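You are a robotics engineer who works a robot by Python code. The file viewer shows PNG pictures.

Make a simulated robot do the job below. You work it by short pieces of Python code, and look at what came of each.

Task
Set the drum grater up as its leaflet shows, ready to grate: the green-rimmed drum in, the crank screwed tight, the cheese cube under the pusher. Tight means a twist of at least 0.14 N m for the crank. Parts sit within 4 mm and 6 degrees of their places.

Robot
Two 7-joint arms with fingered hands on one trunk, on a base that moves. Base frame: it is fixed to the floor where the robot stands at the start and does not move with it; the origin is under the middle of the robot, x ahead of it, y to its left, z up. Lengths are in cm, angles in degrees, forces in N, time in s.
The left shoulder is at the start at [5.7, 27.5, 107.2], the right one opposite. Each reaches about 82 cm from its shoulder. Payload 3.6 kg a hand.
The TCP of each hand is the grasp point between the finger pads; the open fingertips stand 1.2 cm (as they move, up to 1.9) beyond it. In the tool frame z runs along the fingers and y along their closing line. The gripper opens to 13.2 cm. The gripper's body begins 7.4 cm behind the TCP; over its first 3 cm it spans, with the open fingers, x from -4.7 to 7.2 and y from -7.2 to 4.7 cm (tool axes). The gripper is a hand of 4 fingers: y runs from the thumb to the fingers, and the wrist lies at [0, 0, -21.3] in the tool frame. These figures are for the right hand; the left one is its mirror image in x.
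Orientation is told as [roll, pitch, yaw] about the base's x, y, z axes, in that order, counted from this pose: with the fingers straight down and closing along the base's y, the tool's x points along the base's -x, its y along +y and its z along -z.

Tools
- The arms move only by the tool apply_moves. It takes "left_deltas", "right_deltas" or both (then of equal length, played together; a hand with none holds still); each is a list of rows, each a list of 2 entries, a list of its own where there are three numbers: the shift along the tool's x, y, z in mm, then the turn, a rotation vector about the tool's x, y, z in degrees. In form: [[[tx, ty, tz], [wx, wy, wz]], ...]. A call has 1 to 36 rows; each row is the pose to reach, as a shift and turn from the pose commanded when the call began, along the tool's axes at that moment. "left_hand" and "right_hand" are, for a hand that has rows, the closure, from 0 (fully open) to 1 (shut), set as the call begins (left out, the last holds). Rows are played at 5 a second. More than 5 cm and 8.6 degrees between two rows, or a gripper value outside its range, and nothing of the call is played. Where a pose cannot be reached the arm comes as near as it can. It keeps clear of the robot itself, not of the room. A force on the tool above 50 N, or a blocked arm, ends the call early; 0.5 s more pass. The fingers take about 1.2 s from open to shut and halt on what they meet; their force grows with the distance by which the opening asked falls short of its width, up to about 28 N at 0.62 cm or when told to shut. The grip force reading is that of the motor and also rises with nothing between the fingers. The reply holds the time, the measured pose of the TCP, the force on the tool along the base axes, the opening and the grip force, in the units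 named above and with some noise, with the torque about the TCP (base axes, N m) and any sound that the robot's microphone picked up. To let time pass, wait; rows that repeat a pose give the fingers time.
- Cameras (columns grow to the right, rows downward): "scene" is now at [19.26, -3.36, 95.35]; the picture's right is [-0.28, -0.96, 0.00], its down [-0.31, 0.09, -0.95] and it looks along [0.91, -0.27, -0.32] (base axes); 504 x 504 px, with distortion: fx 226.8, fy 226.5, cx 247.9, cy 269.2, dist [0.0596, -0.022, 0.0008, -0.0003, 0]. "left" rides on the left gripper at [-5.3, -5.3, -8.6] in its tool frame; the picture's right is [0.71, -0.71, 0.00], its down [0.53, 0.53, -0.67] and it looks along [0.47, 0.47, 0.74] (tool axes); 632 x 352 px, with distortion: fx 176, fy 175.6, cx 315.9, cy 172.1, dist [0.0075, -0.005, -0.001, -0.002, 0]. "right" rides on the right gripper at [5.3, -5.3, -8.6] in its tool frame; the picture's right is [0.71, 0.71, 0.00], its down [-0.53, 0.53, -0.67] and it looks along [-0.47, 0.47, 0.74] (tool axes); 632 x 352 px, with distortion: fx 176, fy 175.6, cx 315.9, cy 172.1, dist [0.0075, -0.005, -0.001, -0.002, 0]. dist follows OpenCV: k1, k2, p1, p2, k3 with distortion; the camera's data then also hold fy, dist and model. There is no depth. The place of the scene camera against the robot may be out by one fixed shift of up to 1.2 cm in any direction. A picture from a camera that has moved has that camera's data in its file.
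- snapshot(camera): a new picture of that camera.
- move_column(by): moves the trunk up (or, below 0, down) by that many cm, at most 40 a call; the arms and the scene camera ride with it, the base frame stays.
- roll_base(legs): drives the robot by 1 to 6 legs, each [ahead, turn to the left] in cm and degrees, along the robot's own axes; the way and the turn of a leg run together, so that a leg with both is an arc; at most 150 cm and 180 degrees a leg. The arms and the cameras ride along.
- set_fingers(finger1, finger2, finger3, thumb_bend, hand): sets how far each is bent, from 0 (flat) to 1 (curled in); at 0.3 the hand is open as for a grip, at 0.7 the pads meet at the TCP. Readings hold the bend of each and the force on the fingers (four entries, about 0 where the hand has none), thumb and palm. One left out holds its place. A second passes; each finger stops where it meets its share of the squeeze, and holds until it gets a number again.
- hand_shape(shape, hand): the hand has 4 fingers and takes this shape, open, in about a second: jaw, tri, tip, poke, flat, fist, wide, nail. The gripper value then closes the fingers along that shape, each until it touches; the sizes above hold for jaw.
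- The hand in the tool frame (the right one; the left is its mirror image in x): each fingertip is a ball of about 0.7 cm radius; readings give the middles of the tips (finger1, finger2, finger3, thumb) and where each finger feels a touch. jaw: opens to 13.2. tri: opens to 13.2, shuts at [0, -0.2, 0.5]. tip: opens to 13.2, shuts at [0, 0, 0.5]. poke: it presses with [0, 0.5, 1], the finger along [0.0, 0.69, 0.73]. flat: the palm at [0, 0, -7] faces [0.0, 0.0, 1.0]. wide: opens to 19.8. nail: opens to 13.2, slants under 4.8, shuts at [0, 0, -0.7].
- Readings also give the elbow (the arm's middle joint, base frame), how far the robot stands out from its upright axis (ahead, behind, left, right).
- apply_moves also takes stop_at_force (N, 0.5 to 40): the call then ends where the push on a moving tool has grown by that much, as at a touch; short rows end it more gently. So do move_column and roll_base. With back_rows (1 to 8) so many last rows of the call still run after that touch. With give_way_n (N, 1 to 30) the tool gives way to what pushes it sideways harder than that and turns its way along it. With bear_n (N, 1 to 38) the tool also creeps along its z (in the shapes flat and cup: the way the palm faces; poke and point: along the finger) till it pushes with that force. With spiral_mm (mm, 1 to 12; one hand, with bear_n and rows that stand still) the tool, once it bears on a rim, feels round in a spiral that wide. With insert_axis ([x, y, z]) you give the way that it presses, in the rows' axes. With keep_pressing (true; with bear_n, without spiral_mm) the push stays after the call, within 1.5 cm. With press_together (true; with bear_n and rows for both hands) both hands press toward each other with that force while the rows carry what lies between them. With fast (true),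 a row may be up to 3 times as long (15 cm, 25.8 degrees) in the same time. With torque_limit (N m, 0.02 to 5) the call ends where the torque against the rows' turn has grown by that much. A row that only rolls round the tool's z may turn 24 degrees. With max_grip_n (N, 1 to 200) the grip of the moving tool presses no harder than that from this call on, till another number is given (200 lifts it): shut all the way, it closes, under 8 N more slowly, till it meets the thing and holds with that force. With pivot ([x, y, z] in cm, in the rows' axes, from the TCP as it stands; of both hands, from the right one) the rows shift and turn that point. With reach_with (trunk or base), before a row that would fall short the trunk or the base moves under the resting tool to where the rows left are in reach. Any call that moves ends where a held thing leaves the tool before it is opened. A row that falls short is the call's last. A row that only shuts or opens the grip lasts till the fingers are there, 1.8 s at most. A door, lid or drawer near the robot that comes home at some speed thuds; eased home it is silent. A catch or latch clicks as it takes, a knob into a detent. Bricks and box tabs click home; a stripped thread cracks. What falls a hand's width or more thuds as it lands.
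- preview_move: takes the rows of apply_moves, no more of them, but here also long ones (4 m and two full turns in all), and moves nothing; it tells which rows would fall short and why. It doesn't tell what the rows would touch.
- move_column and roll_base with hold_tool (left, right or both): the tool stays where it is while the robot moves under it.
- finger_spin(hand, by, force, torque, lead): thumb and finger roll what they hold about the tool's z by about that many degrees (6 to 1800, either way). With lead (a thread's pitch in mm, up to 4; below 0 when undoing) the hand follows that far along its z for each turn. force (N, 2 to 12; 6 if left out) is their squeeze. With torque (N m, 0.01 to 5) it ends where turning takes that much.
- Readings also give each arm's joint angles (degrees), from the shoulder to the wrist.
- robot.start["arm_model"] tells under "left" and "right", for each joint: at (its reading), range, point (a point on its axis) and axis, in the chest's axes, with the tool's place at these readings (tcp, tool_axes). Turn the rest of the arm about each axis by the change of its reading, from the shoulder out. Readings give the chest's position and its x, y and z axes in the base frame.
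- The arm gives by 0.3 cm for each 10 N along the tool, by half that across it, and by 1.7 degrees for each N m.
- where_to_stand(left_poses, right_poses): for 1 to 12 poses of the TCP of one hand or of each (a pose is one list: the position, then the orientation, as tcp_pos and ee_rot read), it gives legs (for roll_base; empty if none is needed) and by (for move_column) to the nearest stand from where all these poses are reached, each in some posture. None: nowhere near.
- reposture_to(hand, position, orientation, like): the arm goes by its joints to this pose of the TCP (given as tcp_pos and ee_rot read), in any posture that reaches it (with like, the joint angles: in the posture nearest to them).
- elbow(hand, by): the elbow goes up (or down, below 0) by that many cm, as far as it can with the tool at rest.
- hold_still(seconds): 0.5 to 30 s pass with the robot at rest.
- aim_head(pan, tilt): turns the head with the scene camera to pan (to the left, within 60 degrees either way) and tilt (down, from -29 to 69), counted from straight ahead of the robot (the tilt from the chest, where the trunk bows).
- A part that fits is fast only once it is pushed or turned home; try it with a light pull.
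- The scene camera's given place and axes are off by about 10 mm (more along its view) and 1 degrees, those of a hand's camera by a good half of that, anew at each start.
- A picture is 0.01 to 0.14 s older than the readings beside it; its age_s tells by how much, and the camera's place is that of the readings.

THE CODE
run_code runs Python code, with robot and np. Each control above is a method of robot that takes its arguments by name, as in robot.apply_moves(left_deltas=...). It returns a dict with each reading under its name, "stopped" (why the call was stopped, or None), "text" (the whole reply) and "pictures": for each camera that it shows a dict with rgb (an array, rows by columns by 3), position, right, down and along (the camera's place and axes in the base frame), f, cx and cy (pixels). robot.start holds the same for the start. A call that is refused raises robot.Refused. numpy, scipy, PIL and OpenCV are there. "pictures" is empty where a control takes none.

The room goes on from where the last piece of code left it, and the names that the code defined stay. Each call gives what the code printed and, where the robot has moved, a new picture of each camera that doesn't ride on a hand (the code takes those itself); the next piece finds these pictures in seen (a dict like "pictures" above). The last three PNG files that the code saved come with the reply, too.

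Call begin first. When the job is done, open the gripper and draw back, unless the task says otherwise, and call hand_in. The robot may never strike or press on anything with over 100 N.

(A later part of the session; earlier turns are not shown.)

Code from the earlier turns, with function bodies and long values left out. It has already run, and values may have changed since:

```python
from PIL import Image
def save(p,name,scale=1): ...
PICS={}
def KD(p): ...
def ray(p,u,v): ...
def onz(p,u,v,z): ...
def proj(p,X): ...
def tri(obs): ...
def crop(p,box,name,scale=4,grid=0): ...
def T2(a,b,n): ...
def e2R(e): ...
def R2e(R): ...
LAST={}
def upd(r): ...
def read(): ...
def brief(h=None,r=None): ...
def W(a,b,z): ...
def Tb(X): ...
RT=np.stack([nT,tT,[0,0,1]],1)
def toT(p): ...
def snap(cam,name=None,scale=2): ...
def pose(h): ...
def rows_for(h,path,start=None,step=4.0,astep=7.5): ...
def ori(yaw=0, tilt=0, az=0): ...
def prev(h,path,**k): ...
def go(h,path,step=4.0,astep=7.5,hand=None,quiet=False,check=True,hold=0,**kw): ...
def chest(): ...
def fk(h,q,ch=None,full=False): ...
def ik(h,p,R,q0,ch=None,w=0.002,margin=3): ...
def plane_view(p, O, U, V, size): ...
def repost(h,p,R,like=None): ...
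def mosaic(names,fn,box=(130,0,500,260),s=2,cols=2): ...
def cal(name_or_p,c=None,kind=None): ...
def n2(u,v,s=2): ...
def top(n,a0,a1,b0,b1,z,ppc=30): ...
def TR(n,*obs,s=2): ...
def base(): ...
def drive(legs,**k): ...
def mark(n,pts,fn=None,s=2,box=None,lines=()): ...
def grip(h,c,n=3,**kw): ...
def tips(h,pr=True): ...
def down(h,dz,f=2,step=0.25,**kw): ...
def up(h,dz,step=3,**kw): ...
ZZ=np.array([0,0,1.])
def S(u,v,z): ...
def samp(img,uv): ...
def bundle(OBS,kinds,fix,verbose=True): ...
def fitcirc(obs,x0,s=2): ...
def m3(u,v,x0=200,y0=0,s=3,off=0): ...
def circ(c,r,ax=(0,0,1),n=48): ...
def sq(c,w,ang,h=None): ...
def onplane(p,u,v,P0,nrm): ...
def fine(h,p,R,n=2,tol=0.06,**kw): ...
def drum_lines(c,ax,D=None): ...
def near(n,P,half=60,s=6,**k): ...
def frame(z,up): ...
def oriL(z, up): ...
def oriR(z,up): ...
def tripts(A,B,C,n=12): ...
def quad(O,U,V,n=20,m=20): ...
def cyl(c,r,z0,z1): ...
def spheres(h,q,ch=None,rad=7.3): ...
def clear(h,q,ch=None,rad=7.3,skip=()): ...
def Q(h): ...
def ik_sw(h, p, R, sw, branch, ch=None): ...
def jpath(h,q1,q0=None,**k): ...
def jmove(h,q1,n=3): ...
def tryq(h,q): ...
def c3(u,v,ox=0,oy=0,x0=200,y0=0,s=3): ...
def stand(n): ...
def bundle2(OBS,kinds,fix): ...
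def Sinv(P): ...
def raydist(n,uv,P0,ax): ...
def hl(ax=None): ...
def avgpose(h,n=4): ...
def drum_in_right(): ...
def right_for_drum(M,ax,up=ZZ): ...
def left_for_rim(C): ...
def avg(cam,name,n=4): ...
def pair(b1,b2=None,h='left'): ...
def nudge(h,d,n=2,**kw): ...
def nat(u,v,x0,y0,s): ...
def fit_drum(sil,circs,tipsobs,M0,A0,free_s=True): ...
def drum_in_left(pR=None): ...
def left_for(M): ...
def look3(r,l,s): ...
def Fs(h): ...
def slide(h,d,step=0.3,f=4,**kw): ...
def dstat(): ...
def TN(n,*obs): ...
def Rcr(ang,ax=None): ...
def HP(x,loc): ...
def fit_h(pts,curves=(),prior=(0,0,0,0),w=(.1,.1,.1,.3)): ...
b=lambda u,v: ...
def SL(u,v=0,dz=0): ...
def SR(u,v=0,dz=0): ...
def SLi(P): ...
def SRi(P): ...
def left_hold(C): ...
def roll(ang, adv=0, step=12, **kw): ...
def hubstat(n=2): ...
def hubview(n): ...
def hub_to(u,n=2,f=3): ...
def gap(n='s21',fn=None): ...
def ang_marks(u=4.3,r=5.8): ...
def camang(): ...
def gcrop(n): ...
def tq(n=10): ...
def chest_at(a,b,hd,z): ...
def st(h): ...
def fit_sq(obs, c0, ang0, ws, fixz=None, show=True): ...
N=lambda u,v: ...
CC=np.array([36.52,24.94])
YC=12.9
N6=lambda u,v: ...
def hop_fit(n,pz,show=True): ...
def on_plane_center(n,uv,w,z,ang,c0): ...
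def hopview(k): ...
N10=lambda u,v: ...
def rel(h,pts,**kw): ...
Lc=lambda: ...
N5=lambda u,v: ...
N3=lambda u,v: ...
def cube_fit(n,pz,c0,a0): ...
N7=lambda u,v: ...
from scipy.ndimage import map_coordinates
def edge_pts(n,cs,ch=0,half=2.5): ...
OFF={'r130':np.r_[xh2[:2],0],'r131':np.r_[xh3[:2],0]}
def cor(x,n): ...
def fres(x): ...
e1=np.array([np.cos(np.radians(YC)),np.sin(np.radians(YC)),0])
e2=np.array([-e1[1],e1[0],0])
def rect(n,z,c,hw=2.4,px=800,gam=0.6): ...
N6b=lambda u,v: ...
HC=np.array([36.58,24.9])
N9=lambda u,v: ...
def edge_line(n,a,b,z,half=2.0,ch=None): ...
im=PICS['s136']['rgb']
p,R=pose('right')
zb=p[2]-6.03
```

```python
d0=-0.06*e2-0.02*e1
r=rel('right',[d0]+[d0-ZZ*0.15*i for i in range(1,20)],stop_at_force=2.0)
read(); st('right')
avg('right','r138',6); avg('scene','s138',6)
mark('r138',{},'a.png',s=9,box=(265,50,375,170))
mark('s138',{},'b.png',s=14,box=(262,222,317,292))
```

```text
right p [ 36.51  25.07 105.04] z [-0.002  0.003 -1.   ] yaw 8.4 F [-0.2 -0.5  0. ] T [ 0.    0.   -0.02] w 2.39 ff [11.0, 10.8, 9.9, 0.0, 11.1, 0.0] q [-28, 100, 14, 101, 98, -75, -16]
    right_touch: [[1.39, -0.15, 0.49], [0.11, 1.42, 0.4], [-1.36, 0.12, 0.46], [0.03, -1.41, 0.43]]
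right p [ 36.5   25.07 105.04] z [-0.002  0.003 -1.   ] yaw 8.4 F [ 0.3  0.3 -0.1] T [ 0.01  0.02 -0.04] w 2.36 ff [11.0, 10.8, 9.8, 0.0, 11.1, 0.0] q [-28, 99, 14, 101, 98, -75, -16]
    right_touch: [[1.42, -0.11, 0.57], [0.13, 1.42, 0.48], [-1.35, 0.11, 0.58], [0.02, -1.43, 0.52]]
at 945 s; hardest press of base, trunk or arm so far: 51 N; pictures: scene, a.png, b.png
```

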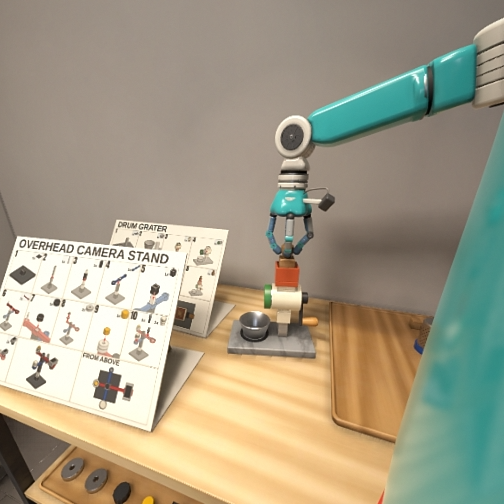

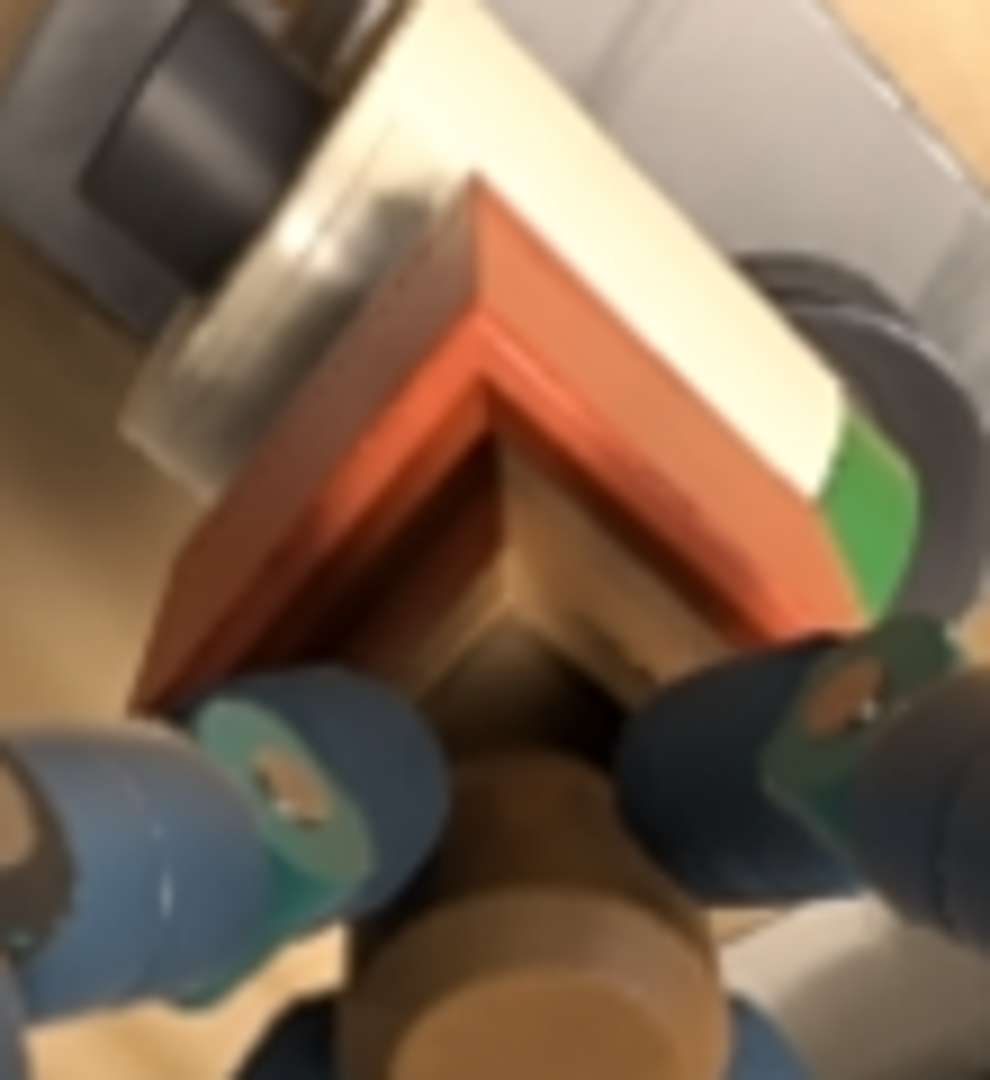

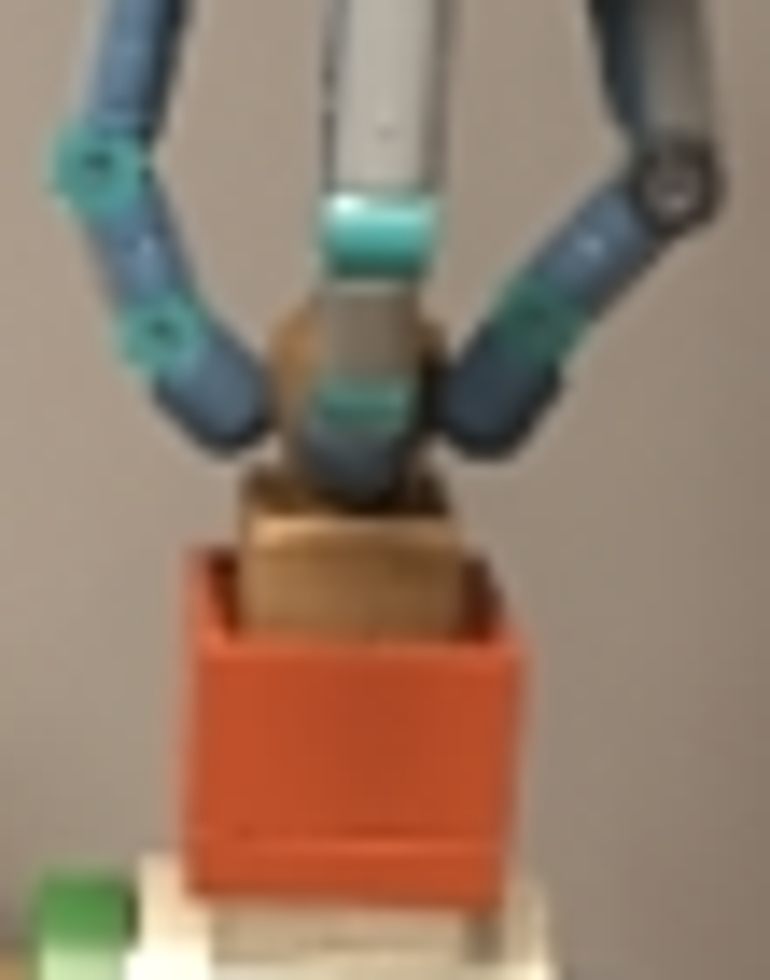

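```python
def twist(deg,step=0.5,**kw):
    n=max(1,int(np.ceil(abs(deg)/step))); rows=[[[0,0,0],[0,0,-deg*i/n]] for i in range(1,n+1)]
    r=upd(robot.apply_moves(right_deltas=rows,**kw)); T=[]
    for i in range(4): read(); T.append(LAST['right_wrist_torque'][2])
    p,R=pose('right'); print('twist',deg,r['stopped'],'Tz %.3f'%np.mean(T),'F',(RT.T@np.array(LAST['right_mean force'])).round(1),'z',p[2],'yaw %.1f'%(np.degrees(np.arctan2(R[1,1],R[0,1]))-90)); return r
twist(2,torque_limit=0.1)
r=rel('right',[-ZZ*0.07*i for i in range(1,16)],stop_at_force=2.0); read(); st('right'); zt=pose('right')[0][2]
if r['stopped']:
    twist(-4,torque_limit=0.1)
    rel('right',[ZZ*0.1*i for i in range(1,6)])
    twist(2,torque_limit=0.1)
```

```text
twist 2 None Tz 0.010 F [0.  0.  0.1] z 105.14 yaw 10.4
right p [ 36.48  25.05 104.64] z [ 0.003  0.001 -1.   ] yaw 10.4 F [-0.1 -0.4  1.6] T [-0.   -0.06 -0.03] w 2.46 ff [11.7, 10.5, 10.8, 0.0, 11.2, 0.0] q [-27, 99, 12, 101, 98, -74, -18]
    right_touch: [[1.44, -0.07, 0.46], [0.15, 1.42, 0.51], [-1.26, 0.09, 0.4], [0.02, -1.34, 0.52]]
    stopped in row 9 (right hand): the force on the tool changed by as much as was asked; the commanded pose now lies on the row's line, as far along as the tool got
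right p [ 36.48  25.05 104.64] z [ 0.003  0.001 -1.   ] yaw 10.4 F [ 0.1 -0.1  2.1] T [-0.02 -0.01  0.03] w 2.46 ff [11.7, 10.7, 10.9, 0.0, 11.2, 0.0] q [-27, 99, 12, 101, 98, -74, -18]
    right_touch: [[1.4, -0.04, 0.44], [0.06, 1.41, 0.54], [-1.26, 0.08, 0.58], [-0.01, -1.38, 0.59]]
twist -4 None Tz -0.005 F [-0.1  0.3  1.6] z 104.71 yaw 6.2
right p [ 36.52  25.06 105.07] z [ 0.003  0.    -1.   ] yaw 6.2 F [ 0.1  0.8 -1.7] T [-0.01 -0.    0.  ] w 2.45 ff [11.4, 9.9, 10.2, 0.0, 11.0, 0.0] q [-28, 99, 14, 101, 98, -75, -14]
    right_touch: [[1.43, -0.02, 0.46], [-0.02, 1.44, 0.52], [-1.27, -0.04, 0.55], [-0.02, -1.38, 0.48]]
twist 2 None Tz -0.005 F [ 0.1 -0.2 -0.4] z 105.16 yaw 7.9
at 960 s; hardest press of base, trunk or arm so far: 51 N; pictures: scene
```

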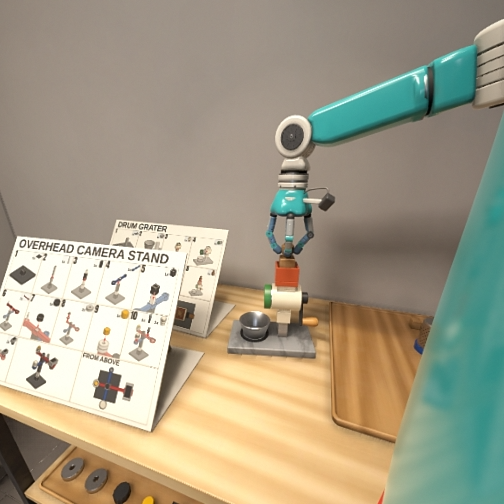

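```python
pin,Rin=avgpose('right',2)
r=rel('right',[ZZ*0.2*i for i in range(1,22)],stop_at_force=2.5)
if not r['stopped']:
    go('right',[(np.r_[36.6+2.6,24.95+4.0,109.3],ori(YC))],step=1.0,hold=1)
    avg('right','r140',10)
    mark('r140',{},'a.png',s=7,box=(250,0,390,150),lines=[sq([36.59,24.89,101.27],5.07,YC)])
```

```text
right p [ 36.63  25.13 109.24] z [ 0.005  0.001 -1.   ] yaw 7.9 F [-0.3  0.3 -0.6] T [-0.01 -0.    0.02] w 2.44 ff [11.3, 9.2, 10.1, 0.0, 10.7, 0.0] q [-30, 97, 25, 101, 97, -84, -15]
    right_touch: [[1.35, 0.06, 0.42], [0.05, 1.32, 0.48], [-1.32, 0.07, 0.51], [0.07, -1.47, 0.49]]
right p [ 39.04  28.85 109.41] z [-0.006  0.002 -1.   ] yaw 13.3 F [-1.1 -1.  -1.4] T [ 0.    0.   -0.02] w 2.47 ff [11.4, 10.1, 10.0, 0.1, 10.9, 0.1] q [-39, 122, 12, 88, 123, -64, -33]
    right_touch: [[1.38, 0.04, 0.47], [0.05, 1.35, 0.42], [-1.25, 0.05, 0.42], [-0.02, -1.43, 0.52]]
at 967 s; hardest press of base, trunk or arm so far: 51 N; pictures: scene, a.png
```

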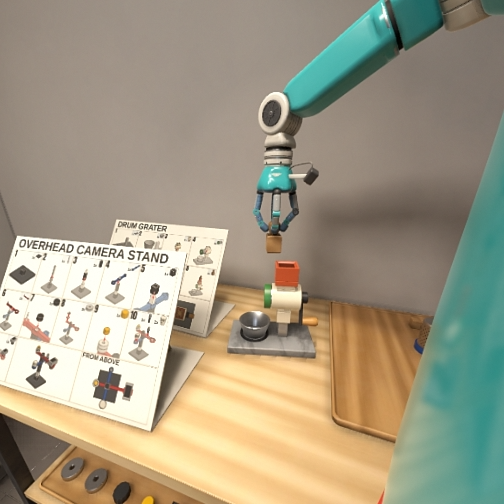

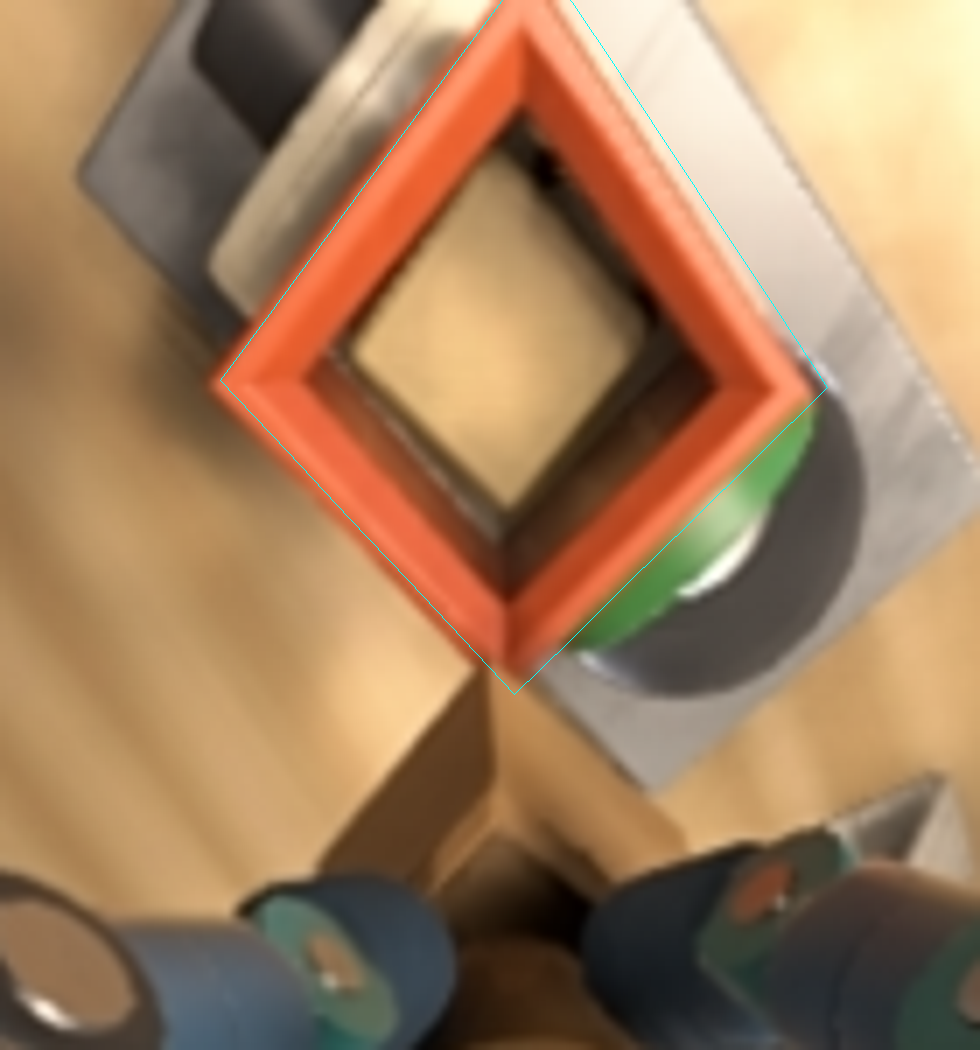

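```python
def cheese(n,hp,cs):
    xh=fit_sq([(n,N7(*q),0,0) for q in hp],[*CC,101.27],YC,[5.05],fixz=True); off=np.r_[xh[:2],0]
    Es=edge_pts(n,np.array([N7(*q) for q in cs]))
    for E in Es:
        P=np.array([onz(cal(n),*q,98.45) for q in E])-off; L=np.stack([P@e1,P@e2],1); m=L.mean(0); _,_,vt=np.linalg.svd(L-m); a=np.degrees(np.arctan2(vt[0,1],vt[0,0])); print(n,m.round(2),'ang %.1f'%((a+45)%90-45-(xh[3]-YC)))
    return rect(n,98.45,off)
im=Image.new('RGB',(1600,800)); im.paste(rect('r130',98.45,OFF['r130']),(0,0))
im.paste(cheese('r140',[(207,383),(817,391),(505,690)],[(349,352),(494,138),(648,330),(509,513)]),(800,0)); im.save('a.png')
```

```text
c [ 36.71  24.82 101.27] ang 12.8 w [5.06] rms 0.32
r140 [ 0.05 -1.56] ang 1.8
r140 [-1.42 -0.28] ang 3.9
r140 [-0.12  1.34] ang 4.1
r140 [ 1.43 -0.04] ang 4.8
at 967 s; hardest press of base, trunk or arm so far: 51 N; pictures: a.png
```

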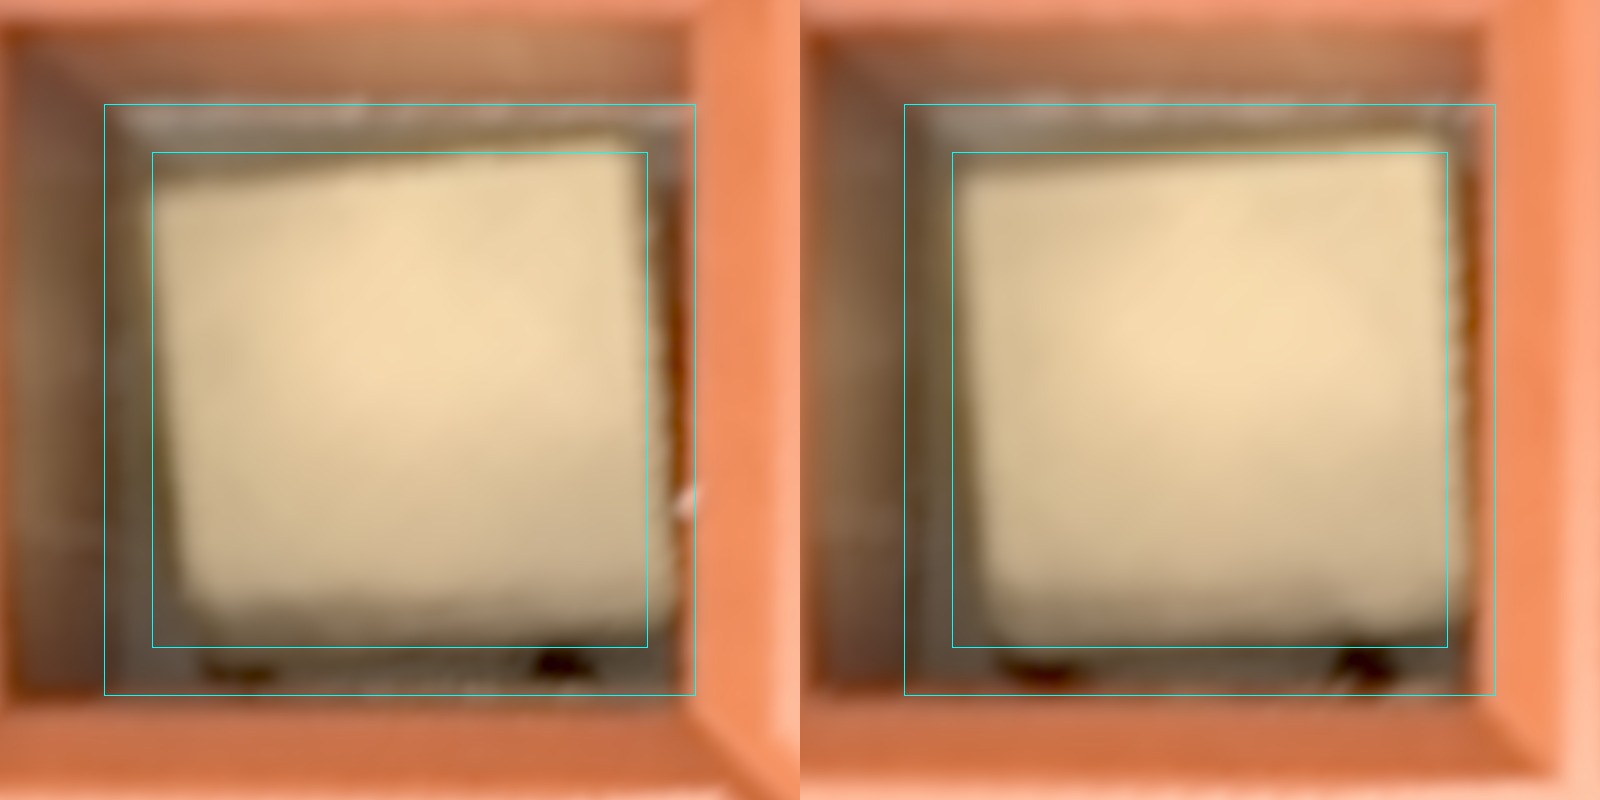

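```python
go('right',[(np.r_[36.6,25.07,109.2],ori(8.2))],step=1.0)
go('right',[(np.r_[36.6,25.07,108.0],ori(8.2))],step=0.4,hold=1)
avg('right','r141',8); avg('scene','s141',8)
p,R=pose('right'); zb=p[2]-6.03
print('pusher edges'); edge_line('r141',N9(455,425),N9(360,535),zb,half=2.5); edge_line('r141',N9(535,425),N9(720,610),zb,half=2.5)
mark('r141',{},'a.png',s=9,box=(265,50,375,170),lines=[sq([36.59,24.89,101.27],5.07,YC),sq([36.59,24.89,zb],3.25,YC)])
mark('s141',{},'b.png',s=14,box=(262,222,317,292))
```

```text
right p [ 36.78  25.08 109.09] z [-0.001 -0.002 -1.   ] yaw 7.9 F [ 0.7 -0.5 -0.9] T [-0.02 -0.03 -0.01] w 2.44 ff [11.3, 10.0, 9.5, 0.0, 10.8, 0.0] q [-28, 96, 24, 100, 97, -86, -16]
    right_touch: [[1.37, -0.03, 0.54], [-0.02, 1.36, 0.5], [-1.38, 0.06, 0.5], [0.04, -1.41, 0.5]]
right p [ 36.46  25.04 108.11] z [ 0.003  0.001 -1.   ] yaw 8.6 F [-0.6 -0.1  0.2] T [ 0.02 -0.02  0.  ] w 2.44 ff [11.3, 10.1, 9.7, 0.0, 10.9, 0.0] q [-28, 96, 22, 101, 96, -84, -15]
    right_touch: [[1.41, -0.06, 0.41], [-0.05, 1.43, 0.45], [-1.35, -0.03, 0.52], [0.01, -1.36, 0.47]]
pusher edges
r141 [-0.38 -1.48] ang -0.4
r141 [-1.56  0.32] ang 1.4
at 970 s; hardest press of base, trunk or arm so far: 51 N; pictures: scene, a.png, b.png
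```

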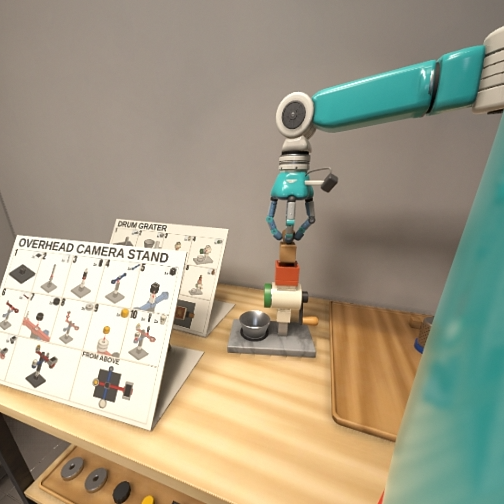

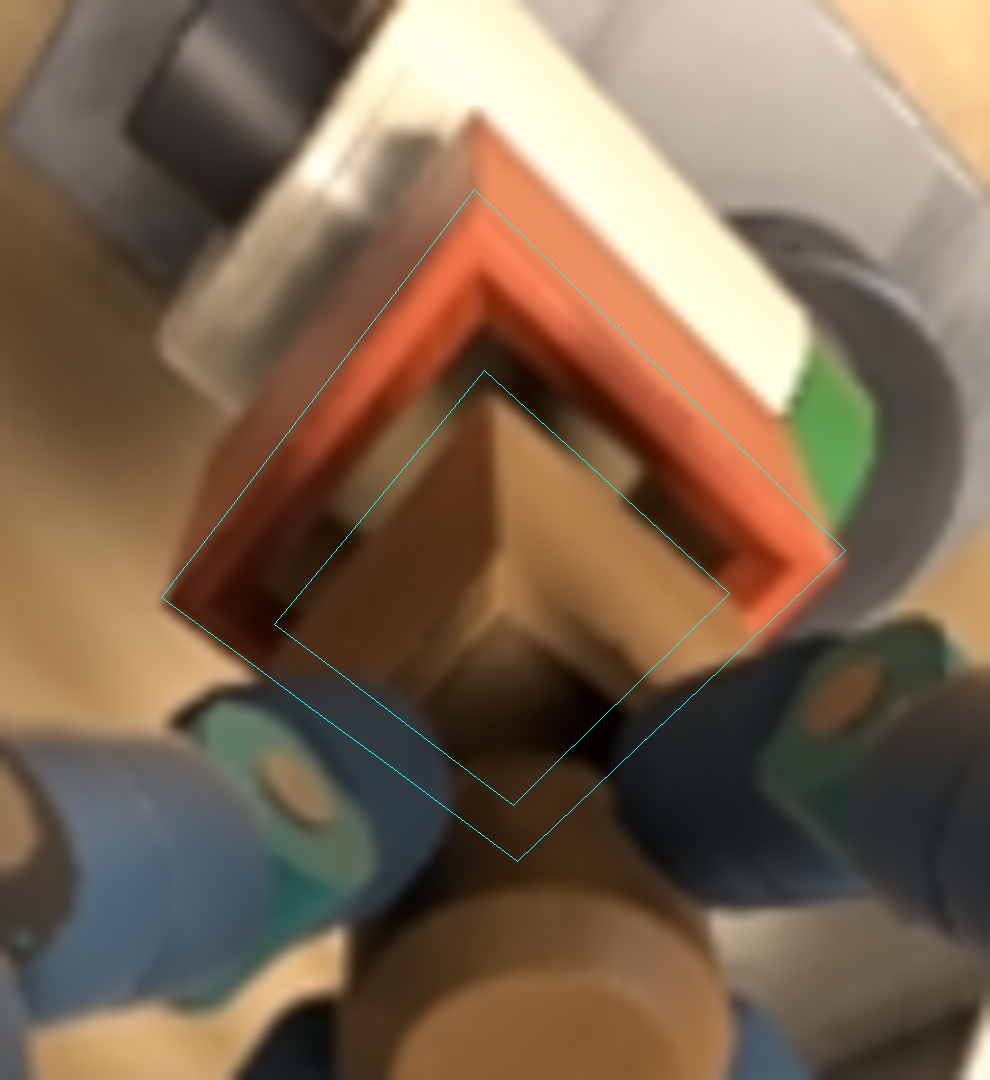

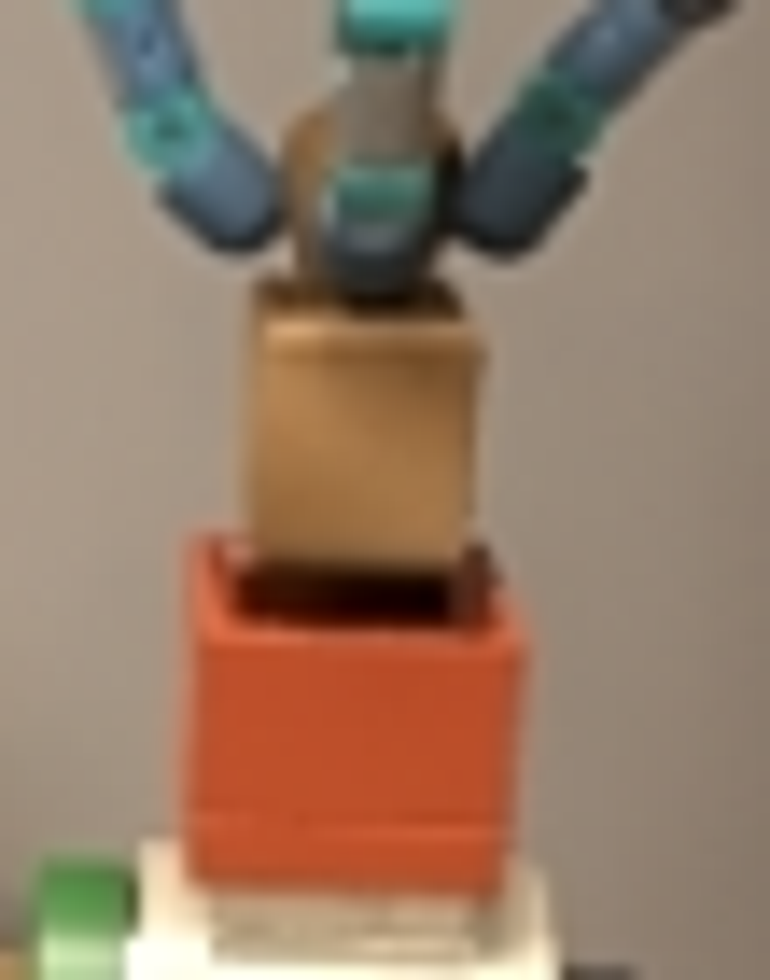

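```python
d0=-0.09*e2-0.05*e1
r=rel('right',[d0]+[d0-ZZ*0.15*i for i in range(1,21)],stop_at_force=2.0)
ok=not r['stopped']
if ok:
    twist(1.5,torque_limit=0.1)
    for k in range(2):
        r=rel('right',[-ZZ*0.07*i for i in range(1,16)],stop_at_force=2.0)
        if not r['stopped']: ok=False; break
        twist(-3.5,torque_limit=0.1)
        rel('right',[ZZ*0.1*i for i in range(1,6)])
        twist(3.5 if k==0 else 1.75,torque_limit=0.1)
if ok:
    r=rel('right',[ZZ*0.2*i for i in range(1,22)],stop_at_force=2.5)
    if not r['stopped']:
        go('right',[(np.r_[36.6+2.6,24.95+4.0,109.3],ori(YC))],step=1.0,hold=1)
        avg('right','r142',10)
        mark('r142',{},'a.png',s=7,box=(250,0,390,150))
```

```text
right p [ 36.62  25.01 105.12] z [ 0.003  0.001 -1.   ] yaw 8.6 F [ 0.5 -0.2 -0.4] T [-0.01 -0.02  0.  ] w 2.44 ff [11.3, 10.3, 9.9, 0.0, 10.9, 0.0] q [-26, 96, 15, 101, 95, -79, -15]
    right_touch: [[1.37, 0.01, 0.58], [-0.01, 1.36, 0.51], [-1.3, 0.04, 0.52], [0.0, -1.44, 0.45]]
twist 1.5 None Tz -0.005 F [ 0.4 -0.2 -0.6] z 105.16 yaw 9.8
right p [ 36.52  25.03 104.72] z [ 0.002 -0.001 -1.   ] yaw 9.8 F [-0.4  0.8  2. ] T [ 0.01 -0.02  0.  ] w 2.44 ff [11.4, 10.5, 10.4, 0.0, 11.0, 0.1] q [-25, 96, 14, 101, 95, -78, -16]
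    right_touch: [[1.36, 0.04, 0.48], [-0.05, 1.35, 0.51], [-1.2, 0.03, 0.59], [-0.02, -1.46, 0.52]]
    stopped in row 10 (right hand): the force on the tool changed by as much as was asked; the commanded pose now lies on the row's line, as far along as the tool got
twist -3.5 None Tz 0.000 F [-0.2  0.5  2.1] z 104.71 yaw 6.7
right p [ 36.52  25.02 105.08] z [ 0.002  0.    -1.   ] yaw 6.6 F [-0.4  0.1 -0.4] T [ 0.04 -0.02  0.  ] w 2.43 ff [11.3, 10.4, 9.8, 0.0, 11.1, 0.1] q [-25, 96, 15, 101, 95, -79, -13]
    right_touch: [[1.41, -0.05, 0.5], [0.07, 1.49, 0.51], [-1.31, 0.07, 0.51], [-0.02, -1.4, 0.53]]
twist 3.5 None Tz 0.003 F [-0.5  0.1 -0.4] z 105.11 yaw 9.8
right p [ 36.49  24.96 104.63] z [ 0.002  0.    -1.   ] yaw 9.8 F [ 0.5 -0.8  0.5] T [ 0.02  0.03 -0.02] w 2.43 ff [11.4, 10.5, 10.2, 0.0, 11.3, 0.0] q [-24, 96, 13, 101, 95, -78, -17]
    right_touch: [[1.38, -0.02, 0.47], [0.01, 1.39, 0.5], [-1.37, 0.02, 0.47], [-0.03, -1.42, 0.5]]
    stopped in row 8 (right hand): the force on the tool changed by as much as was asked; the commanded pose now lies on the row's line, as far along as the tool got
twist -3.5 None Tz 0.013 F [-0.1  0.6  0.4] z 104.63 yaw 6.5
right p [ 36.52  25.05 105.19] z [ 0.005  0.002 -1.   ] yaw 6.5 F [-0.1 -0.2 -0.2] T [-0.01 -0.   -0.02] w 2.44 ff [11.3, 10.6, 10.1, 0.0, 11.2, 0.0] q [-26, 96, 15, 102, 95, -79, -13]
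    right_touch: [[1.39, 0.09, 0.47], [-0.01, 1.4, 0.58], [-1.35, 0.0, 0.45], [-0.03, -1.42, 0.51]]
twist 1.75 None Tz 0.003 F [-0.1 -0.1 -0.4] z 105.26 yaw 7.9
right p [ 36.26  24.98 109.35] z [ 0.003  0.002 -1.   ] yaw 7.9 F [ 0.2 -0.6 -0.8] T [-0.04  0.02  0.03] w 2.43 ff [10.6, 10.3, 9.9, 0.0, 11.1, 0.1] q [-28, 95, 25, 101, 96, -87, -15]
    right_touch: [[1.39, -0.04, 0.48], [-0.05, 1.43, 0.49], [-1.24, 0.0, 0.48], [0.01, -1.38, 0.51]]
right p [ 39.47  28.98 109.37] z [-0.002  0.001 -1.   ] yaw 13.2 F [ 0.   0.3 -1.4] T [0.03 0.01 0.01] w 2.43 ff [10.5, 10.2, 9.7, 0.0, 11.2, 0.0] q [6, 99, -10, 91, 99, -85, -25]
    right_touch: [[1.34, 0.09, 0.55], [-0.07, 1.43, 0.57], [-1.3, -0.01, 0.45], [0.01, -1.44, 0.48]]
at 1007 s; hardest press of base, trunk or arm so far: 51 N; pictures: scene, a.png
```

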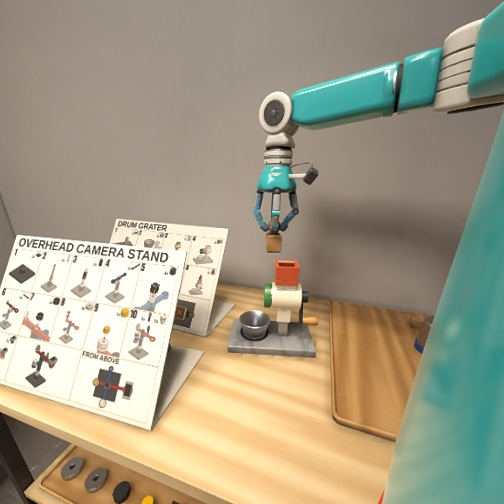

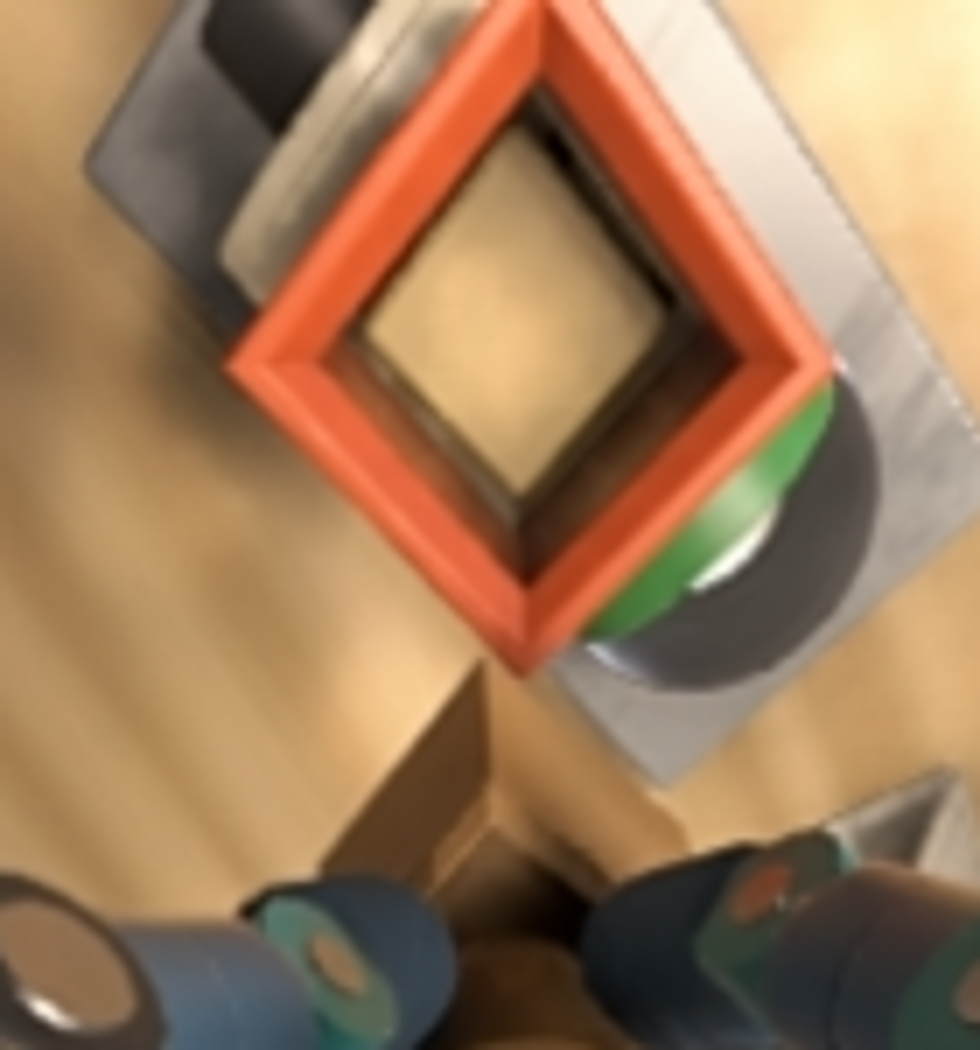

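```python
cheese('r142',[(222,366),(837,368),(524,680)],[(361,335),(514,112),(668,316),(519,500)]).save('c.png')
go('right',[(np.r_[36.53,25.0,109.2],ori(8.2))],step=1.0)
go('right',[(np.r_[36.53,25.0,108.0],ori(8.2))],step=0.4,hold=1)
avg('right','r143',8); avg('scene','s143',8)
p,R=pose('right'); zb=p[2]-6.03
print('pusher edges'); edge_line('r143',N9(455,425),N9(360,535),zb,half=2.5); edge_line('r143',N9(535,425),N9(720,610),zb,half=2.5)
mark('r143',{},'a.png',s=9,box=(265,50,375,170),lines=[sq([36.59,24.89,101.27],5.07,YC),sq([36.59,24.89,zb],3.25,YC)])
mark('s143',{},'b.png',s=14,box=(262,222,317,292))
```

```text
c [ 36.61  24.99 101.27] ang 13.2 w [5.06] rms 0.18
r142 [ 0.02 -1.57] ang 0.9
r142 [-1.44 -0.26] ang 1.8
r142 [-0.09  1.35] ang 1.8
r142 [ 1.44 -0.07] ang 3.2
right p [ 36.56  24.93 109.14] z [ 0.002 -0.001 -1.   ] yaw 8.1 F [-0.5  0.4 -0.5] T [ 0.   -0.01  0.03] w 2.44 ff [11.4, 10.4, 10.2, 0.0, 11.1, 0.1] q [-4, 124, -26, 103, 123, -58, -25]
    right_touch: [[1.44, 0.02, 0.46], [-0.03, 1.41, 0.42], [-1.36, -0.01, 0.47], [0.01, -1.31, 0.51]]
right p [ 36.32  24.99 107.88] z [ 0.    -0.003 -1.   ] yaw 8.1 F [-0.8 -0.4 -1. ] T [0.   0.   0.03] w 2.44 ff [10.8, 10.2, 10.0, 0.0, 11.3, 0.1] q [-5, 123, -24, 103, 120, -57, -24]
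    right_touch: [[1.43, 0.02, 0.48], [-0.03, 1.38, 0.47], [-1.37, 0.0, 0.56], [-0.03, -1.46, 0.47]]
pusher edges
r143 [-0.44 -1.64] ang 2.2
r143 [-1.62  0.21] ang 2.3
at 1010 s; hardest press of base, trunk or arm so far: 51 N; pictures: scene, c.png, a.png, b.png
```

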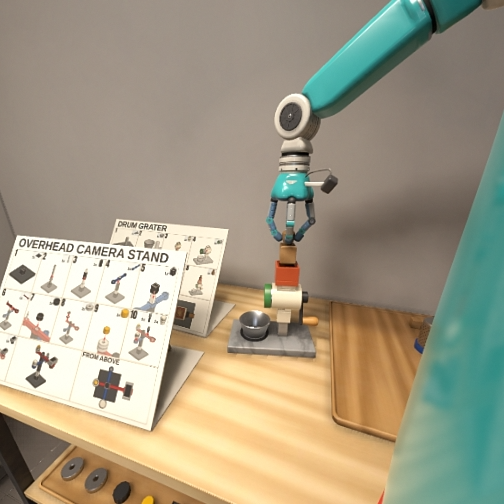

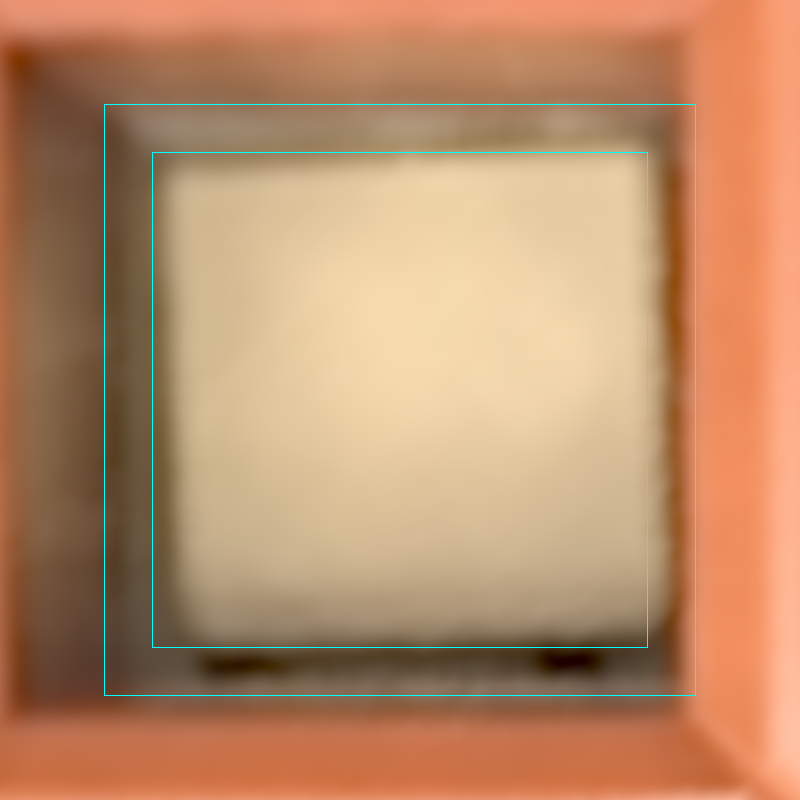

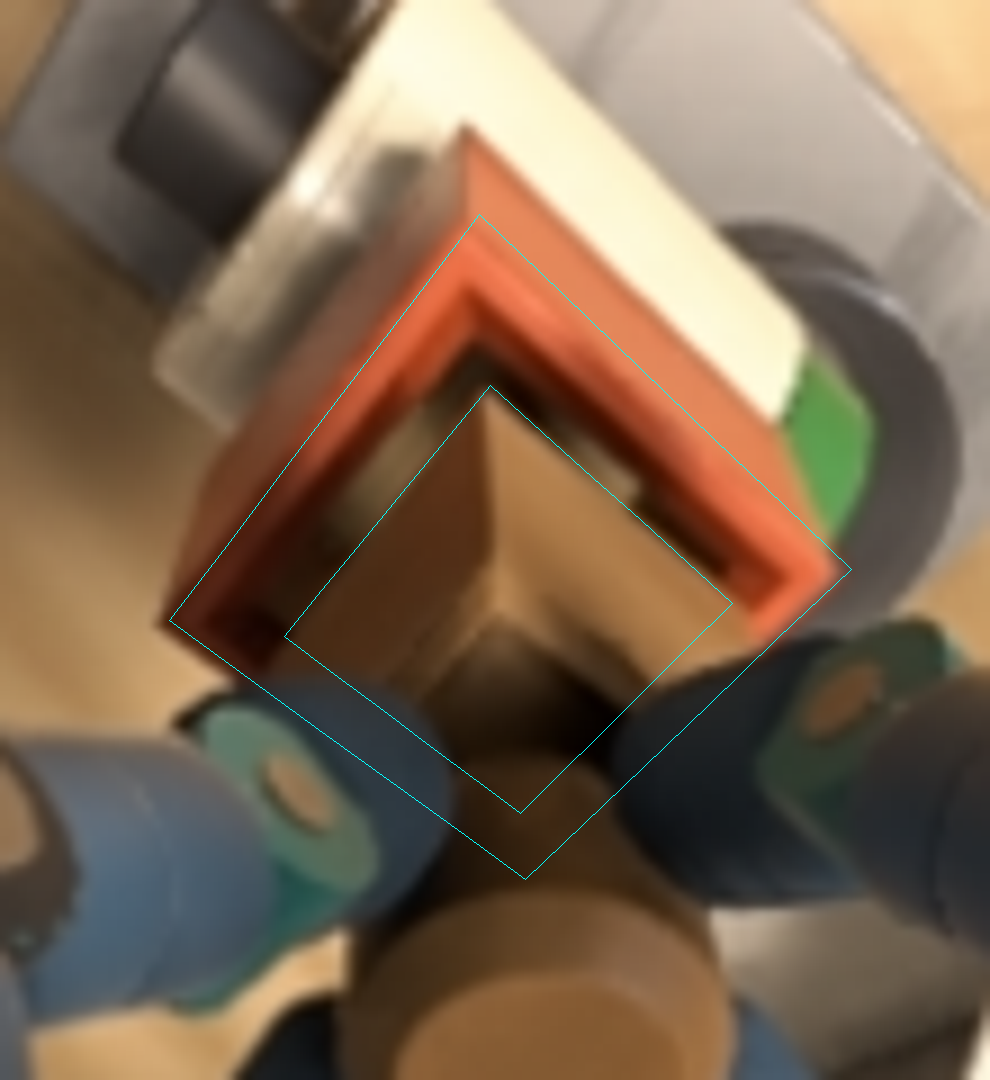

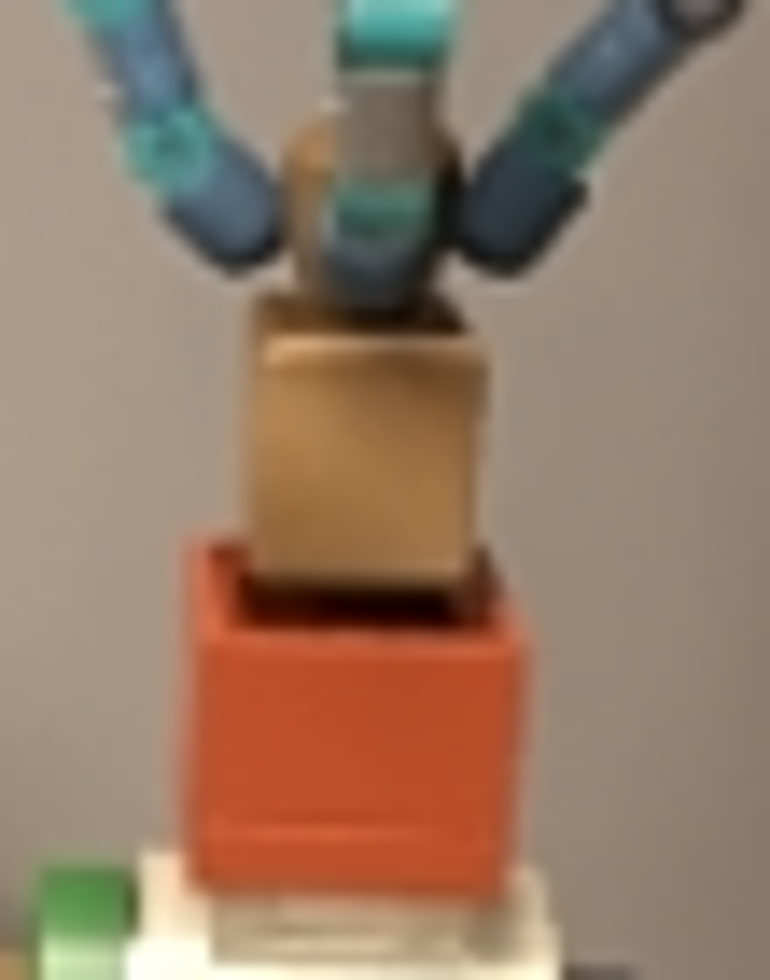

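```python
twist(-2.0)
d0=-0.03*e2+0.02*e1
r=rel('right',[d0]+[d0-ZZ*0.15*i for i in range(1,19)]+[d0-ZZ*(2.7+0.07*i) for i in range(1,16)],stop_at_force=2.0)
read(); st('right')
z=pose('right')[0][2]
if r['stopped'] and z<104.9:
    grip('right',0.62,n=6)
    up('right',4,step=0.7,stop_at_force=3)
avg('right','r144',8); avg('scene','s144',8)
mark('r144',{},'a.png',s=6,box=(240,40,400,220),lines=[sq([36.59,24.89,101.27],5.07,YC)])
mark('s144',{},'b.png',s=8,box=(215,225,335,365))
```

```text
twist -2.0 None Tz 0.010 F [-0.2  0.5 -0.6] z 107.88 yaw 6.5
right p [ 36.56  25.1  104.68] z [-0.001 -0.004 -1.   ] yaw 6.5 F [ 0.  -0.5  2.3] T [ 0.04 -0.02  0.  ] w 2.43 ff [11.3, 10.8, 10.4, 0.0, 11.4, 0.0] q [-12, 116, -18, 102, 113, -58, -19]
    right_touch: [[1.47, 0.0, 0.52], [0.0, 1.46, 0.44], [-1.35, -0.01, 0.49], [-0.01, -1.41, 0.39]]
    stopped in row 31 (right hand): the force on the tool changed by as much as was asked; the commanded pose now lies on the row's line, as far along as the tool got
right p [ 36.44  25.01 104.7 ] z [-0.001 -0.004 -1.   ] yaw 6.5 F [-0.2  0.1  2.4] T [ 0.   -0.01 -0.01] w 2.43 ff [11.0, 10.8, 10.4, 0.0, 11.4, 0.1] q [-12, 117, -18, 102, 114, -57, -19]
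    right_touch: [[1.33, -0.06, 0.52], [0.08, 1.43, 0.49], [-1.31, -0.05, 0.51], [0.02, -1.42, 0.42]]
right p [ 36.45  25.02 104.71] z [-0.001 -0.004 -1.   ] yaw 6.5 F [0.1 0.1 0.7] T [-0.03  0.02  0.03] w 5.02 ff [0.0, 0.0, 0.0, 0.0, 0.0, 0.0] q [-12, 116, -18, 102, 114, -57, -19]
right p [ 36.38  25.06 108.52] z [-0.001 -0.004 -1.   ] yaw 6.5 F [-0.  -0.5  0.5] T [-0.03  0.    0.  ] w 5.02 ff [0.0, 0.0, 0.0, 0.0, 0.0, 0.0] q [-6, 124, -24, 103, 122, -57, -24]
at 1025 s; hardest press of base, trunk or arm so far: 51 N; pictures: scene, a.png, b.png
```

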